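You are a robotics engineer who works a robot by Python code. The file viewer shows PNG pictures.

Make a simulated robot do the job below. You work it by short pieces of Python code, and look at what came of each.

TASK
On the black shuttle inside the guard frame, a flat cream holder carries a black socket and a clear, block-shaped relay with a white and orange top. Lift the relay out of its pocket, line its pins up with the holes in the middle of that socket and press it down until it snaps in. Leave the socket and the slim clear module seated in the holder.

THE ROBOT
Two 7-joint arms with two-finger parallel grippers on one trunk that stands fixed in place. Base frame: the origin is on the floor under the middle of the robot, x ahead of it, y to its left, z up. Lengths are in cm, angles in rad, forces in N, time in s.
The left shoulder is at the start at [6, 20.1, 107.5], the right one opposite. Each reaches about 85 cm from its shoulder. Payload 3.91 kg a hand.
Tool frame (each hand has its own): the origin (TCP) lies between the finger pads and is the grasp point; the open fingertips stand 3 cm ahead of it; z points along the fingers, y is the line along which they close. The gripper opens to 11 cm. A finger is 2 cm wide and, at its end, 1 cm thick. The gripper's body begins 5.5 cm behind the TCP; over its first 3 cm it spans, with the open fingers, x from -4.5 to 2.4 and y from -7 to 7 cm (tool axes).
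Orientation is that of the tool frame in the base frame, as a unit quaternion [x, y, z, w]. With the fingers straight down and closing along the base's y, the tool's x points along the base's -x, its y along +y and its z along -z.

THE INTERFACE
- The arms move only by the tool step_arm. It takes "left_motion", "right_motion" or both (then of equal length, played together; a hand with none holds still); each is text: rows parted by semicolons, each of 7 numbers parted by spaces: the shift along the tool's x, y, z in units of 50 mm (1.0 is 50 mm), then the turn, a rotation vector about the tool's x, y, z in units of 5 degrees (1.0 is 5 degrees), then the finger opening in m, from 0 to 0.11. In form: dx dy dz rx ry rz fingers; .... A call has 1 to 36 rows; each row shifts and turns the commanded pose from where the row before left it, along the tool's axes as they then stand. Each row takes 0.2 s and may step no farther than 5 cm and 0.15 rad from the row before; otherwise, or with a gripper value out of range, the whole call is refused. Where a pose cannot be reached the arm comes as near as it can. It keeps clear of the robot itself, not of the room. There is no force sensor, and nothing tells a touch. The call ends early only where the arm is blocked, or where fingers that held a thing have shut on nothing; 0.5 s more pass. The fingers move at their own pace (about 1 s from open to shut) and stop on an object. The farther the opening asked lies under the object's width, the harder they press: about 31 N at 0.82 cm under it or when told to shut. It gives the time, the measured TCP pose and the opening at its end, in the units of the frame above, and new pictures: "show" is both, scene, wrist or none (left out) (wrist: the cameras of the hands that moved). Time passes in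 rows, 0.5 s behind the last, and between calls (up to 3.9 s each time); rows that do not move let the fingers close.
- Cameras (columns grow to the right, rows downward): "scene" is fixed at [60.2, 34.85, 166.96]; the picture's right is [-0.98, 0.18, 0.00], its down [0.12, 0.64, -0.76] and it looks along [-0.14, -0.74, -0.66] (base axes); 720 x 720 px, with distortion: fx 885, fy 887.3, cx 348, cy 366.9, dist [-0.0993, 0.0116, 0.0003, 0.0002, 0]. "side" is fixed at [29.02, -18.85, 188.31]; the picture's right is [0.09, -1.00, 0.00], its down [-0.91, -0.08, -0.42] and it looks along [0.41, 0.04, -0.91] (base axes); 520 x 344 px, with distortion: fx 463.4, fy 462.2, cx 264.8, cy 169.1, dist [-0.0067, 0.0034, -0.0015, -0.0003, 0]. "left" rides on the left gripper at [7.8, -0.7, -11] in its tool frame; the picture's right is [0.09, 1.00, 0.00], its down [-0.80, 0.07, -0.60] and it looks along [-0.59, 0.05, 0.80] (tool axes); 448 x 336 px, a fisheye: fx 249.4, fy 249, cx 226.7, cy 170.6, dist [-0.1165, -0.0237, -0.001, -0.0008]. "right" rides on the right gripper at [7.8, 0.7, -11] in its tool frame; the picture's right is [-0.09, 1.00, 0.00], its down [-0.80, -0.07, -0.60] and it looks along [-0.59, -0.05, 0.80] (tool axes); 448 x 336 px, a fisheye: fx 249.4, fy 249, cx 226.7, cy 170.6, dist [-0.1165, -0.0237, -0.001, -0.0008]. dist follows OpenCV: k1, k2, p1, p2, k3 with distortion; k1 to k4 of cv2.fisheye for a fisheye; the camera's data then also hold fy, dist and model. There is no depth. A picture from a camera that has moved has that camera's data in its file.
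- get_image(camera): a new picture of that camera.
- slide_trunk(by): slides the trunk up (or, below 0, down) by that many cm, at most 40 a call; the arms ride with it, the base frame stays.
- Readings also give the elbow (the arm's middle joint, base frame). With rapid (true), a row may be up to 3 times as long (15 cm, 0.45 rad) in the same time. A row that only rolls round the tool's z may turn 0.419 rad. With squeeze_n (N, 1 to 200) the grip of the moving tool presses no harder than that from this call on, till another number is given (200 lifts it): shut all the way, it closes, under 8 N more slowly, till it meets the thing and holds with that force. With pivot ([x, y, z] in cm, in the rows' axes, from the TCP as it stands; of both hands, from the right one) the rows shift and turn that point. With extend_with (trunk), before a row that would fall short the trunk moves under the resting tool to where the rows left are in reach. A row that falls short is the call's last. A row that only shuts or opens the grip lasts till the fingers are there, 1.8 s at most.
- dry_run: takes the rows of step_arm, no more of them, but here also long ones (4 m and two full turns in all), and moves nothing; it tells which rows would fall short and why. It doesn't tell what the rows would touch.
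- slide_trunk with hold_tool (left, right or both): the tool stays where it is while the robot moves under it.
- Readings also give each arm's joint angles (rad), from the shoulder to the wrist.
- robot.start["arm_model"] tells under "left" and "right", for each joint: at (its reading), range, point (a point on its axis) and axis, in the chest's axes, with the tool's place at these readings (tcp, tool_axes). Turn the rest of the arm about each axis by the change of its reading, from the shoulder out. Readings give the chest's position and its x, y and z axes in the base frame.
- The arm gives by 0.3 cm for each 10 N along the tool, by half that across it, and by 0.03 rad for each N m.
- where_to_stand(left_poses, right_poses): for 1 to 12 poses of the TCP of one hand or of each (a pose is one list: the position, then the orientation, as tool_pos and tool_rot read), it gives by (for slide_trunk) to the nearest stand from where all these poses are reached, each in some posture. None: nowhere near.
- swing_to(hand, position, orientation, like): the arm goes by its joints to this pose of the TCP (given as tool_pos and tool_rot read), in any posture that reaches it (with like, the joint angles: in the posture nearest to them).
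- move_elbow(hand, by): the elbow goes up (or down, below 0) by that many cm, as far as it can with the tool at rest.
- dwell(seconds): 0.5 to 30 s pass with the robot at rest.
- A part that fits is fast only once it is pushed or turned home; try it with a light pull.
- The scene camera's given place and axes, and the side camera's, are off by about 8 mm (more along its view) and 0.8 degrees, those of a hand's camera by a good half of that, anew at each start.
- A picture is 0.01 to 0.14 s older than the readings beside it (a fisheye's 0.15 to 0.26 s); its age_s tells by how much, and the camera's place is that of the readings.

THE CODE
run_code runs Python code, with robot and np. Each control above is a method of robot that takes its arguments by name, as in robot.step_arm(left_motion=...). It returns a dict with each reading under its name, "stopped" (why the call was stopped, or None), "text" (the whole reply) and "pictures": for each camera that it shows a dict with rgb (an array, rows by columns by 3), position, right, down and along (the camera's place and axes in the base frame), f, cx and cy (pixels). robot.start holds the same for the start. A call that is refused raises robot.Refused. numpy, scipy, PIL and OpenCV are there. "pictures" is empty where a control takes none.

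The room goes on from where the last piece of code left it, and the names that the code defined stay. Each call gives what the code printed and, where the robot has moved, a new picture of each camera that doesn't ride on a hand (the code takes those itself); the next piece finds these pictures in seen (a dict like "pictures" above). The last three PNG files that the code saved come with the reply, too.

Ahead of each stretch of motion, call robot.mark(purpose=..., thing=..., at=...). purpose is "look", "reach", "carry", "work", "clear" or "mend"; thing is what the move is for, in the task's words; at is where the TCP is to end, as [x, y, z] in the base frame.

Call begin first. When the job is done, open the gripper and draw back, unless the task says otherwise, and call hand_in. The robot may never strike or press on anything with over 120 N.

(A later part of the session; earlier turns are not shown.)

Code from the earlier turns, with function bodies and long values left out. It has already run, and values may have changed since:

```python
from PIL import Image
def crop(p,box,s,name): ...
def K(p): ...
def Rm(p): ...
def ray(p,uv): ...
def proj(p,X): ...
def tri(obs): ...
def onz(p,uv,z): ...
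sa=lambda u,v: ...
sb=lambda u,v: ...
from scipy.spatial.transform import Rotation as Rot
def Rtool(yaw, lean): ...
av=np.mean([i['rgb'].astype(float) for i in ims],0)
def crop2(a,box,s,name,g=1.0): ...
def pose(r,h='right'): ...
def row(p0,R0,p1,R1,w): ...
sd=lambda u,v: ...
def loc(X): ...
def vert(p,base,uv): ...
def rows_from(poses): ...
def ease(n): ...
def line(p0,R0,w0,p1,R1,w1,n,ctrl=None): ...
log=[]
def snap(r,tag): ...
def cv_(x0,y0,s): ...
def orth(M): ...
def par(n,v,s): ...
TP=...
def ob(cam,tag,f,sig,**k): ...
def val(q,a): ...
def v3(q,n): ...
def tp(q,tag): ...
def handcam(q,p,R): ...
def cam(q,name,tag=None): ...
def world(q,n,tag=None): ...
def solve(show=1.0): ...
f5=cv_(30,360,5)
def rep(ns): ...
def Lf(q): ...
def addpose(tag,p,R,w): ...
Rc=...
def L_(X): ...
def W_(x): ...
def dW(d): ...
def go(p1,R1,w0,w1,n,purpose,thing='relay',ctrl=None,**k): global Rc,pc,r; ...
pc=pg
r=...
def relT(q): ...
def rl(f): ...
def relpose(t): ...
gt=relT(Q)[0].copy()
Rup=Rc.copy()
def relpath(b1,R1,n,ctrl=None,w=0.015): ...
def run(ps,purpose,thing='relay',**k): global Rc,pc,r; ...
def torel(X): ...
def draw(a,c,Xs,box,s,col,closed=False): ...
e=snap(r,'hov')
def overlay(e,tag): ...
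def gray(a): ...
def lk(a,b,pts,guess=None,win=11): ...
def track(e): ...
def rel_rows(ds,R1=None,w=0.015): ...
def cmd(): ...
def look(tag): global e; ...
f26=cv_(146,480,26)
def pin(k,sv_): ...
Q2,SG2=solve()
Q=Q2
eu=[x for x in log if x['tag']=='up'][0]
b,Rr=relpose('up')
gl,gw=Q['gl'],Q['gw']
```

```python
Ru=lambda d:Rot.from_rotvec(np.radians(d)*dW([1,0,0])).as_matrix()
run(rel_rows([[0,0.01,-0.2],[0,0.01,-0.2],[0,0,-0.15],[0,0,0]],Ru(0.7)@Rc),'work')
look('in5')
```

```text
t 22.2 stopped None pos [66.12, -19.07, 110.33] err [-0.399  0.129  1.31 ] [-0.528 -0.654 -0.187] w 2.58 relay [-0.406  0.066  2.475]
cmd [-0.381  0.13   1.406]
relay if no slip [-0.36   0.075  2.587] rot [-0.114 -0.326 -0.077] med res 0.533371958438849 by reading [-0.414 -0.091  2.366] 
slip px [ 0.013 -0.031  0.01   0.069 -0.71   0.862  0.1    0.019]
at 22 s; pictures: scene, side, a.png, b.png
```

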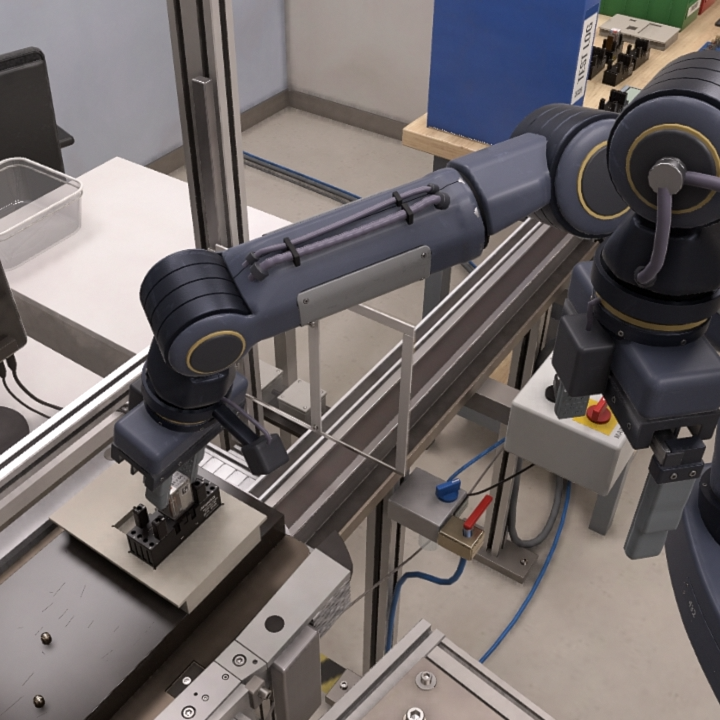

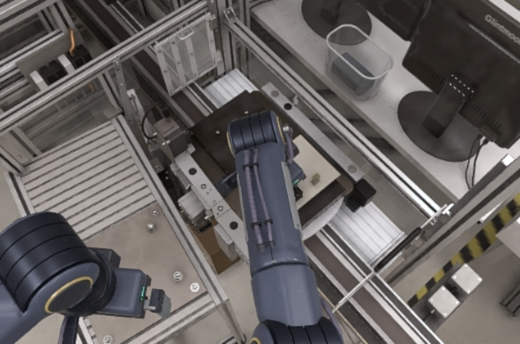

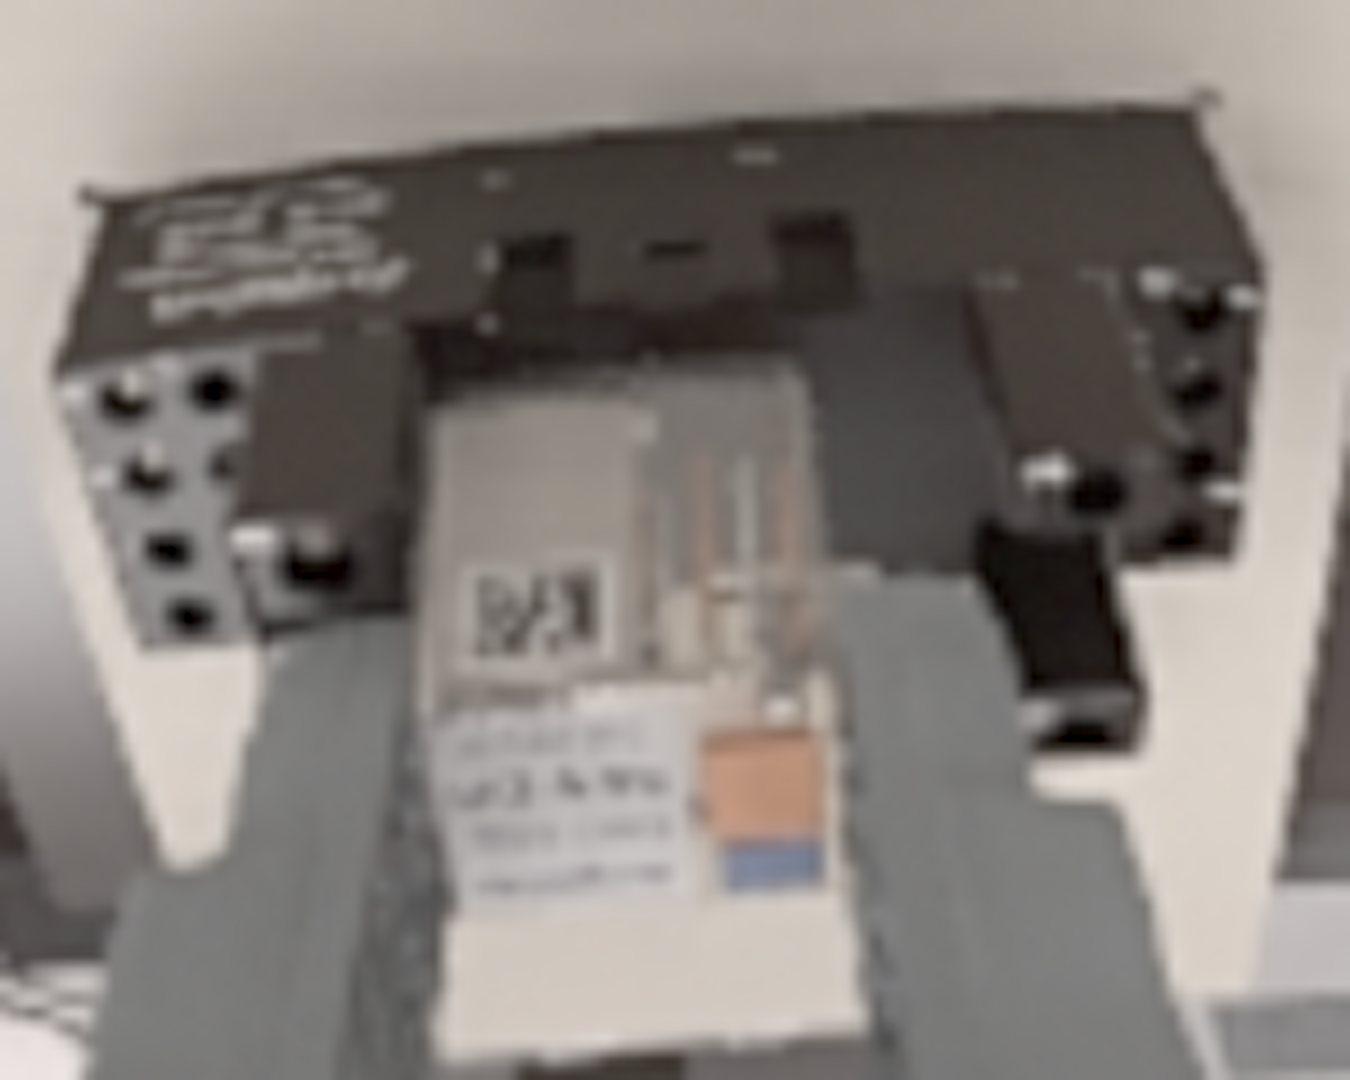

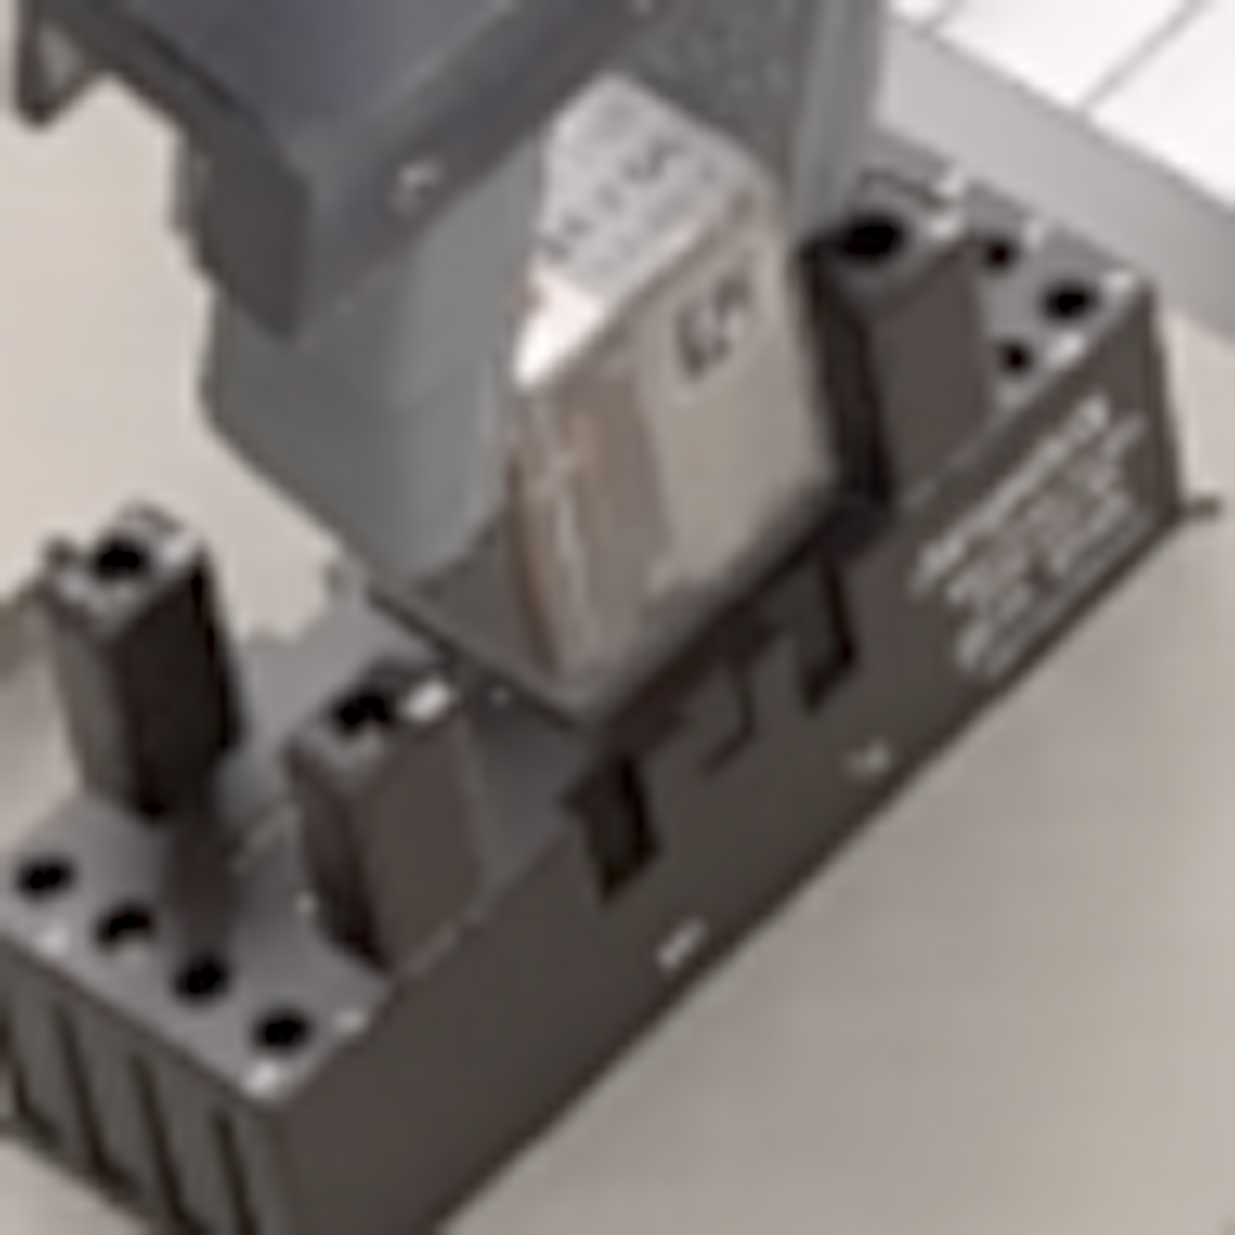

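```python
run(rel_rows([[0,0.0,-0.2],[0,0.0,-0.2],[0,0,0]],Ru(0.4)@Rc),'work')
look('in6')
```

```text
t 23.1 stopped None pos [66.13, -19.08, 110.33] err [-0.416  0.146  1.705] [-0.663 -0.875 -0.18 ] w 2.58 relay [-0.4    0.066  2.474]
cmd [-0.381  0.13   1.006]
relay if no slip [-0.344  0.055  2.503] rot [ 0.133 -0.135  0.004] med res 0.425289381291904 by reading [-0.409 -0.091  2.364] 
slip px [-0.082 -0.04  -0.007  0.047 -0.947  1.304  0.127  0.187]
at 23 s; pictures: scene, side, a.png, b.png
```

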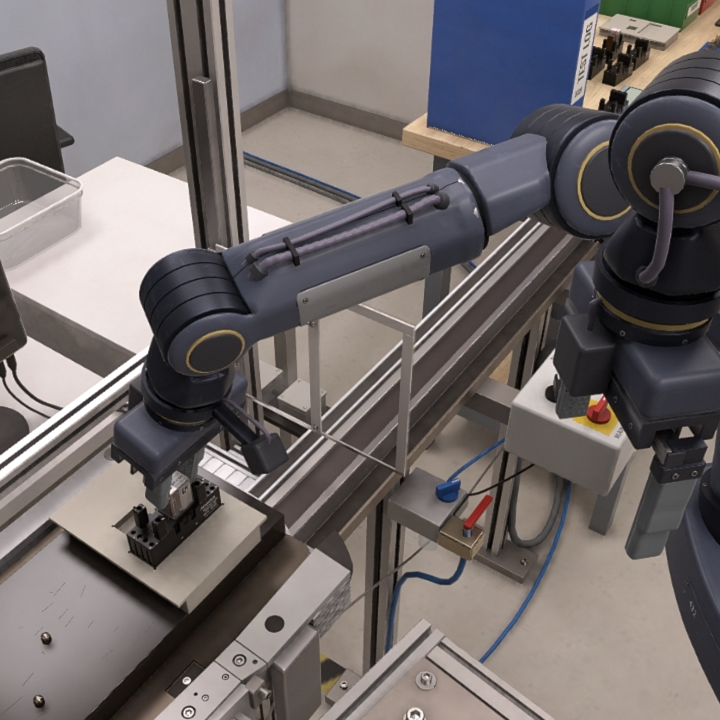

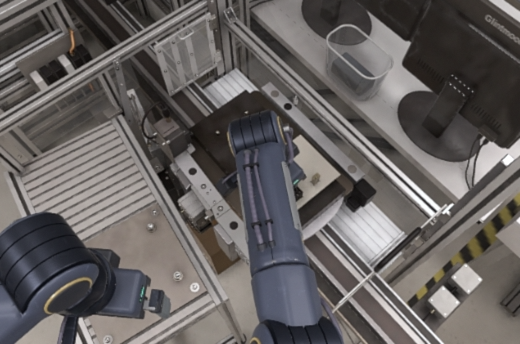

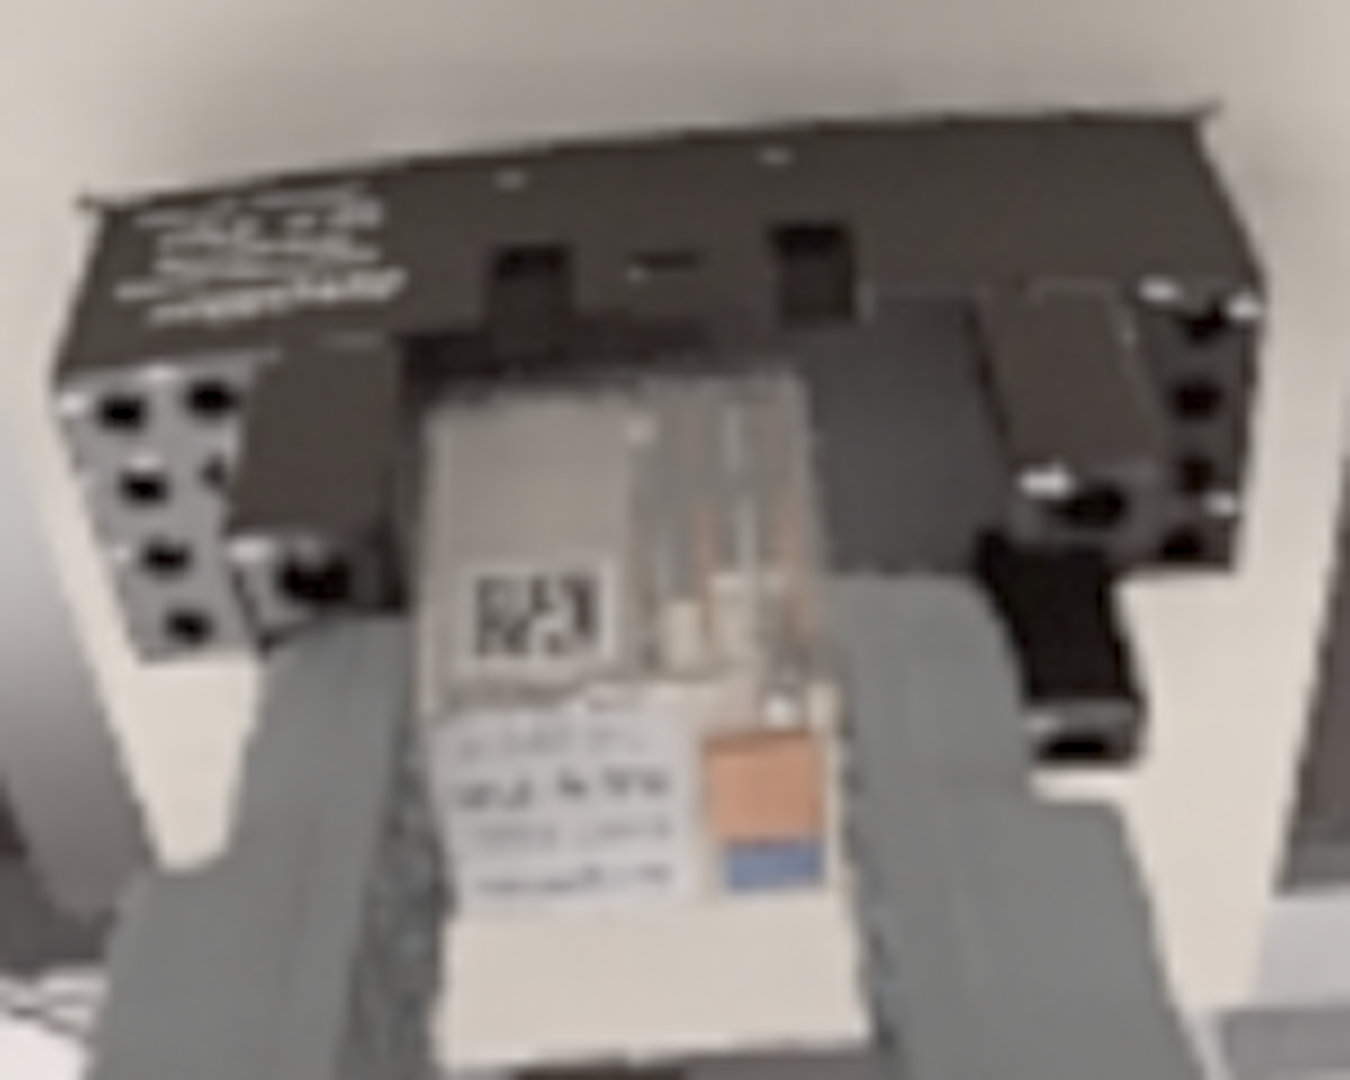

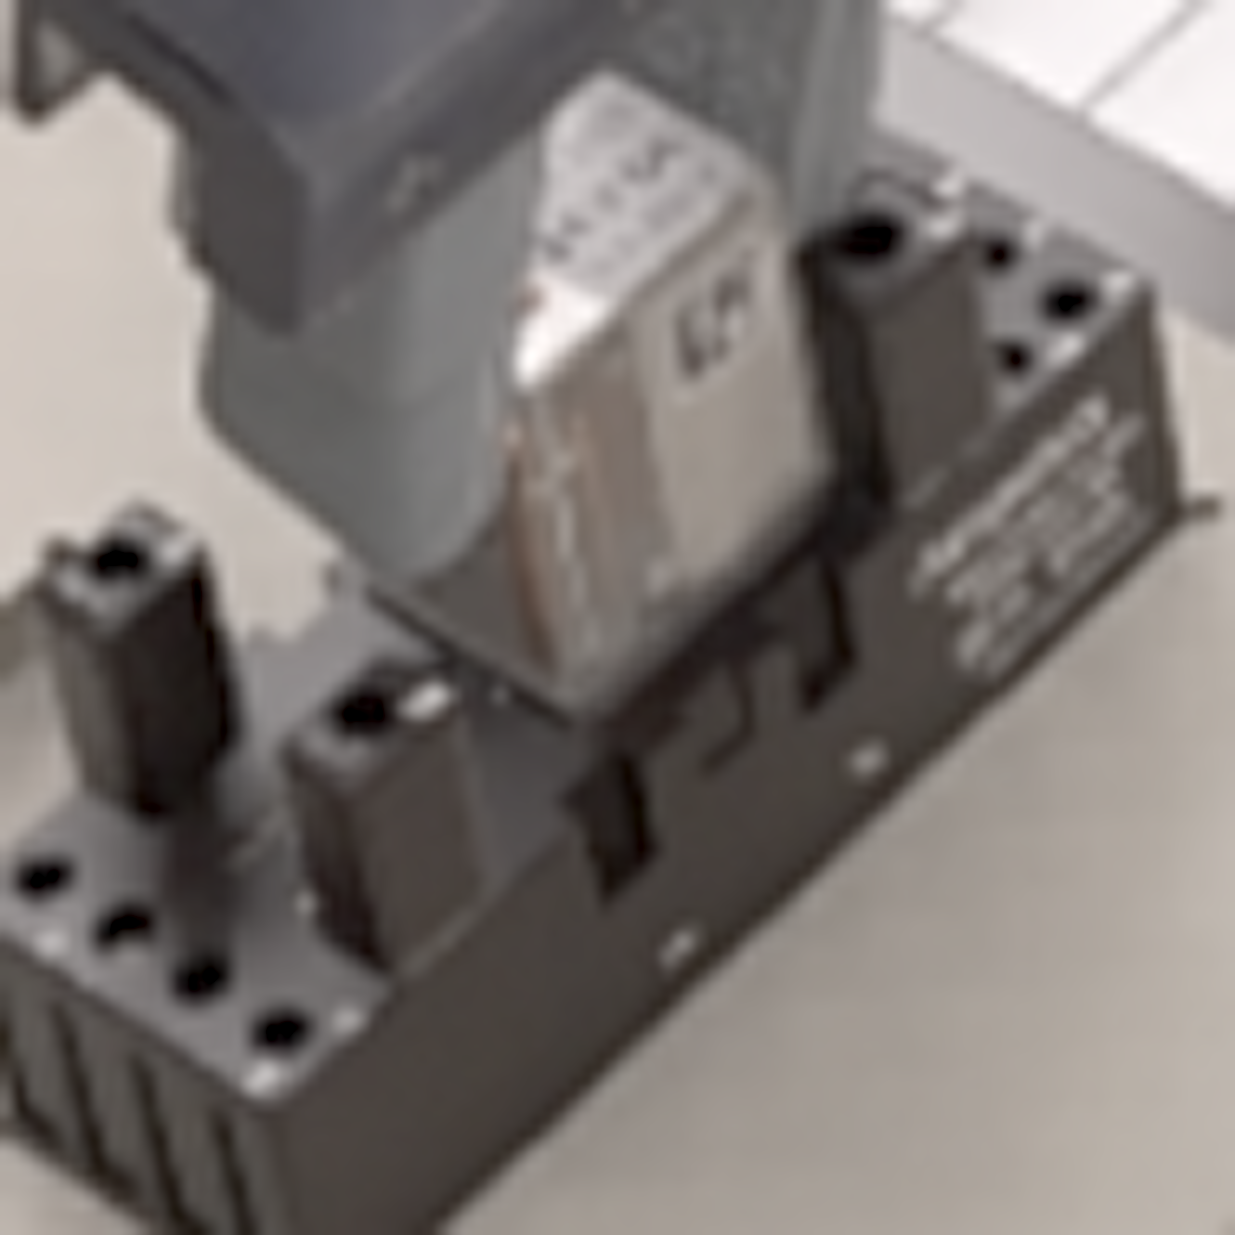

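```python
e6=e
Rn=Rot.from_euler('z',0.15,degrees=True).as_matrix()@Rup
b0=pc+Rc@gt;b1=b0+dW(np.array([-0.37,0.06,2.70])-cmd())
ps=[(b-R@gt,R,w) for b,R,w in line(b0,Rc,0.015,b1,Rn,0.015,5)]
run(ps+[ps[-1]],'work')
look('pull')
def sockshift(a,b):
    cs=cam(Q,'scene');uv=proj(cs,[world(Q,n) for n in ('t1','t2','t5','e0','e3','a0')]+[W_([-3,-1.52,1.2]),W_([-1.0,-1.0,5.1])]);print((lk(a,b,uv)-uv).T)
sockshift(e6['scene_av'],e['scene_av'])
```

```text
t 24.5 stopped None pos [66.07, -18.98, 110.67] err [-0.363  0.114  0.363] [ 0.158  0.008 -0.034] w 2.58 relay [-0.376 -0.057  2.812]
cmd [-0.37  0.06  2.7 ]
relay if no slip [-0.346  0.025  2.528] rot [ 0.465 -0.097  0.197] med res 0.7538569601163303 by reading [-0.384 -0.214  2.703] 
slip px [-0.076 -0.028  0.023  0.018 -0.87   1.255  0.07   0.197]
[[ 0.468  0.475  0.664  0.617  0.487  0.612  0.846  0.505]
 [-1.105 -1.318 -1.322 -1.389 -1.303 -1.419 -1.295 -1.245]]
at 24 s; pictures: scene, side, a.png, b.png
```

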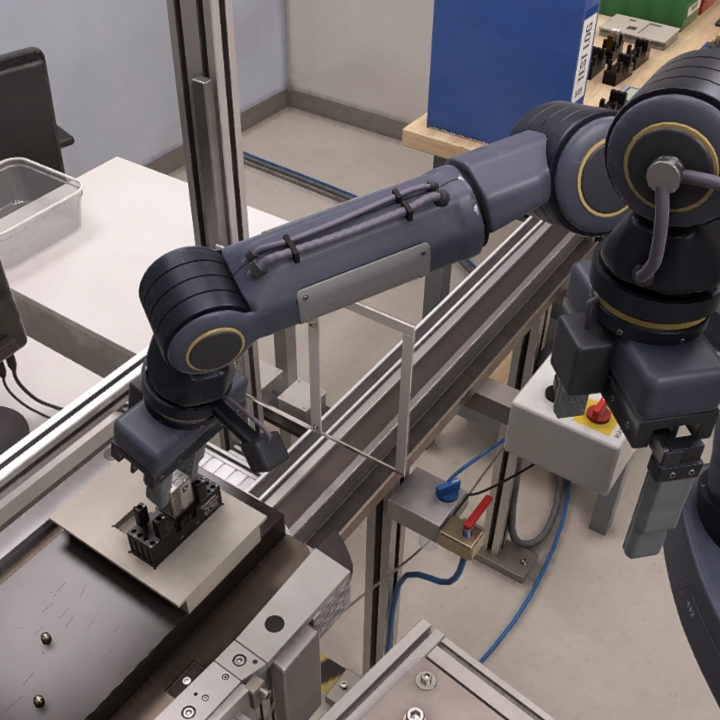

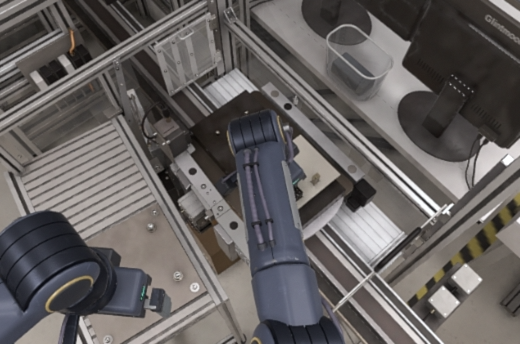

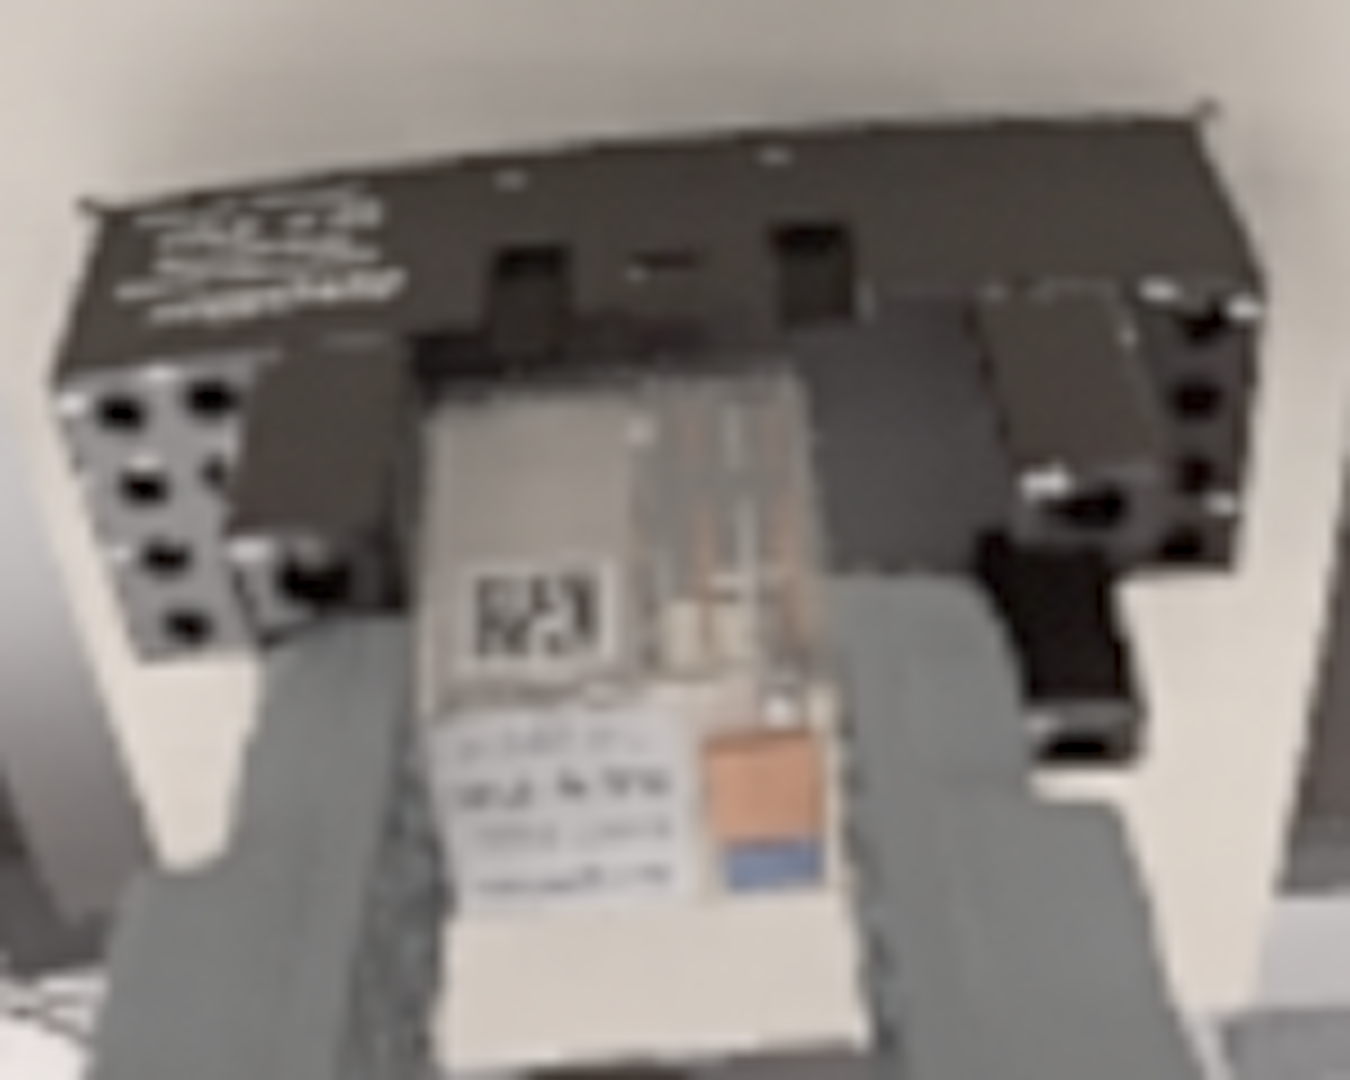

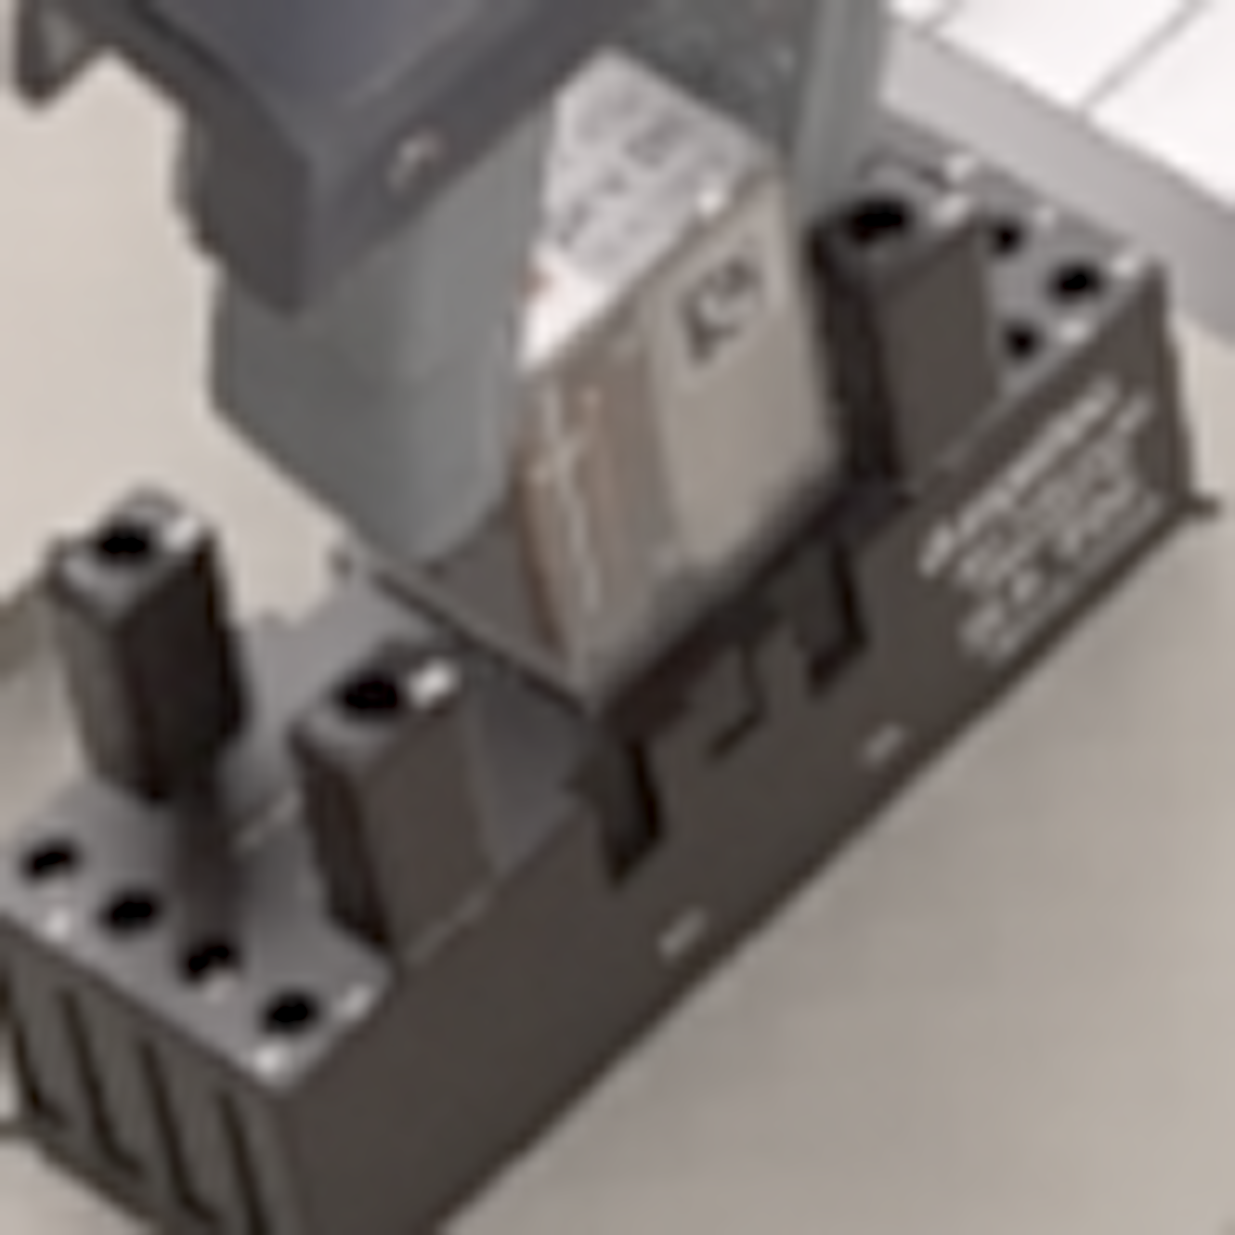

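```python
e5=[x for x in log if x['tag']=='in5'][0];sockshift(e5['scene_av'],e6['scene_av'])
run(rel_rows([[0.03,0,-0.22],[0,0.01,-0.2]]),'work',thing='socket')
e=snap(r,'down');sockshift(e6['scene_av'],e['scene_av'])
pe=pc+np.array([-7,0.5,10.])
ps=[(pc,Rc,0.015),(pc+np.array([0,0,0.2]),Rc,0.015),(pc+np.array([0,0,0.2]),Rc,0.042)]
ps+=line(ps[-1][0],Rc,0.042,pe,Rc,0.05,9,ctrl=pc+np.array([0,0,7.]))[1:]
run(ps,'clear')
e=snap(r,'end');sockshift(av,e['scene_av'])
crop2(e['right_av'],(130,0,330,150),7,'a.png',0.7);crop2(e['scene_av'],(100,440,230,580),9,'b.png',0.6);crop2(e['side']['rgb'],(230,125,350,235),8,'c.png',0.7);
```

```text
[[-0.094 -0.123 -0.129 -0.065 -0.092 -0.05  -0.039 -0.075]
 [-0.02   0.089 -0.021 -0.001 -0.     0.007 -0.027 -0.189]]
t 25.0 stopped None pos [66.09, -19.11, 110.31] err [-0.371 -0.03   0.423] [ 0.115 -0.097 -0.028] w 2.58 relay [-0.449  0.059  2.454]
[[0.587 0.621 0.539 0.571 0.562 0.543 0.564 0.523]
 [0.292 0.193 0.113 0.256 0.226 0.203 0.204 0.309]]
t 27.8 stopped None pos [59.18, -18.49, 120.14] err [-0.281  0.09   0.253] [-0.199  0.033 -0.073] w 4.99 relay [-4.921 -5.258 12.285]
[[ 0.746  0.585  0.462  0.474  0.341  0.419  0.32   5.913]
 [ 0.33  -0.032  0.13   0.073 -0.076  0.018  0.008 22.411]]
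at 28 s; pictures: scene, side, a.png, b.png, c.png
```

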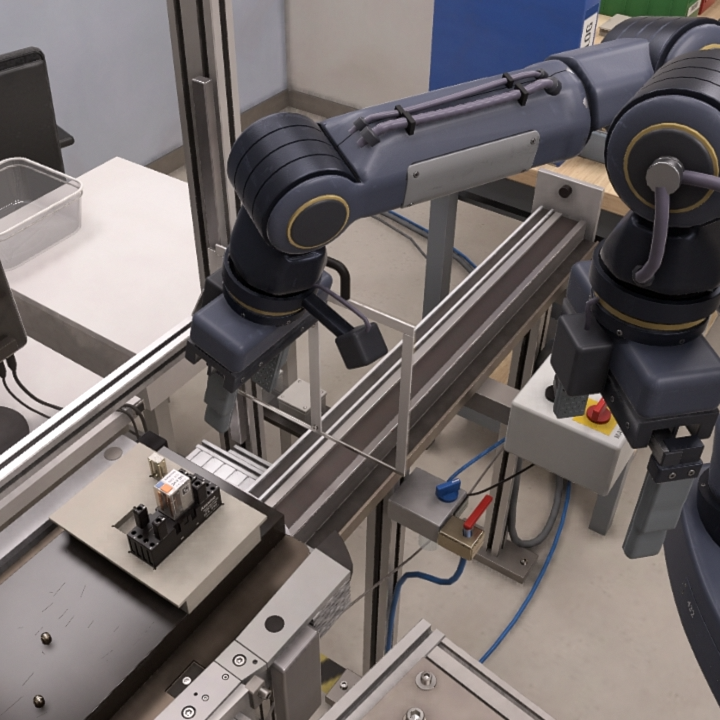

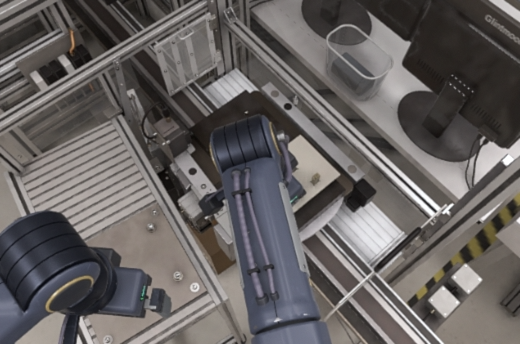

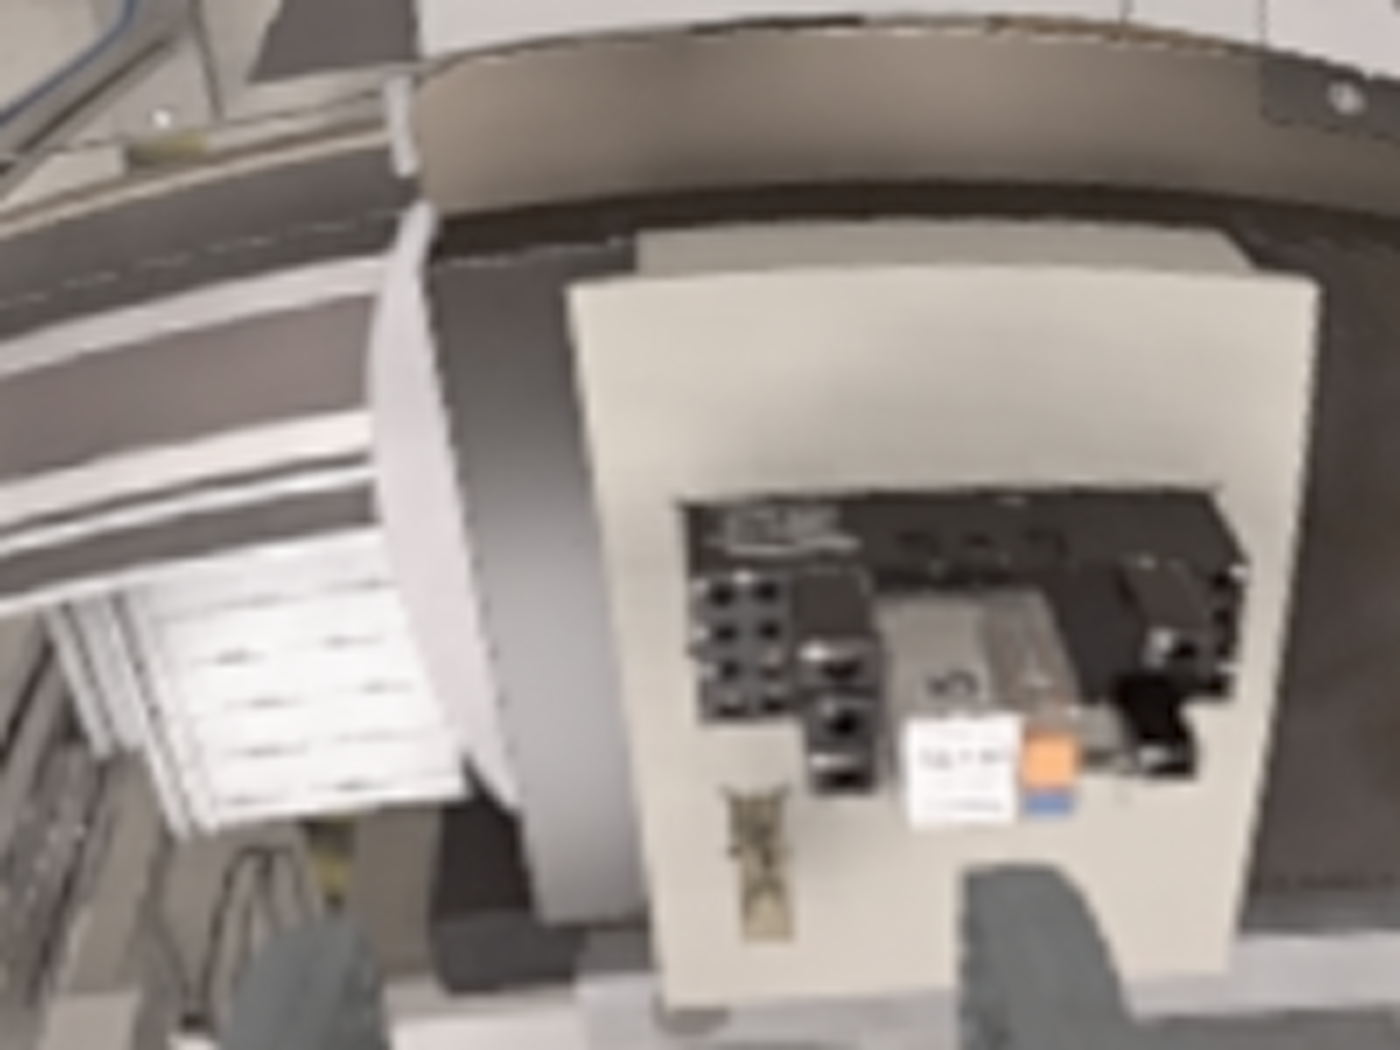

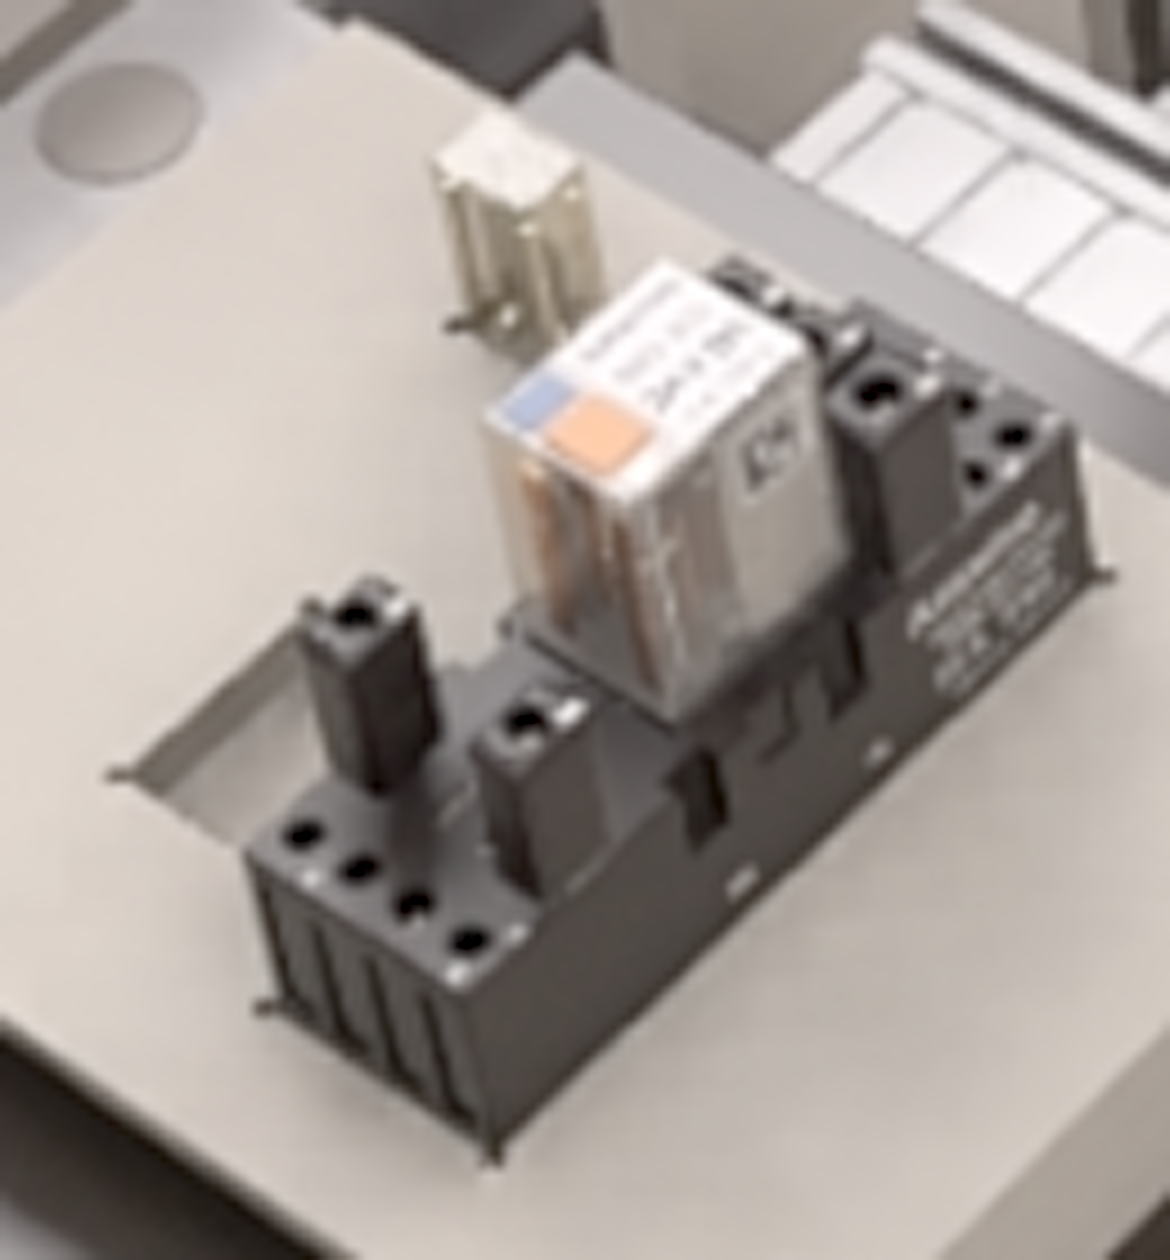

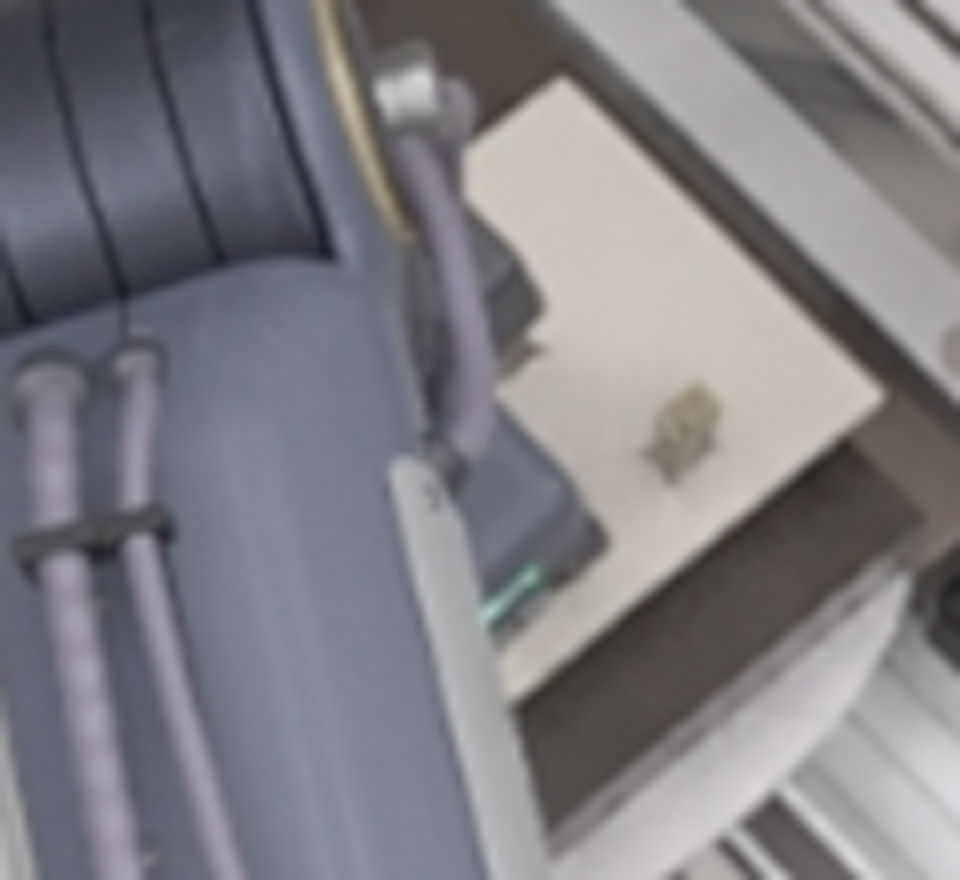

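```python
h9=cv_(100,440,9);cs=cam(Q,'scene')
uvs=[h9(*a) for a in [(485,413),(668,258),(803,338),(622,500)]]
for z in (5.8,5.9,6.0,6.1): print(z,np.mean([L_(onz(cs,a,Q['Oz']+z)) for a in uvs],0))
print('flush top',Q['zd']+Q['gh'])
uv=np.array([sa(458,225),f5(745,1228),f5(97,792)]);print(lk(av,e['scene_av'],uv)-uv)
```

```text
5.8 [-0.511  0.141  5.8  ]
5.9 [-0.452  0.068  5.9  ]
6.0 [-0.393 -0.005  6.   ]
6.1 [-0.334 -0.078  6.1  ]
flush top 5.907289708325948
[[ 0.009  0.004]
 [ 0.115  0.009]
 [ 0.018 -0.055]]
at 28 s; pictures: none, as the robot has not moved
```

Request:
hand_in()

```text
Handed in.
```

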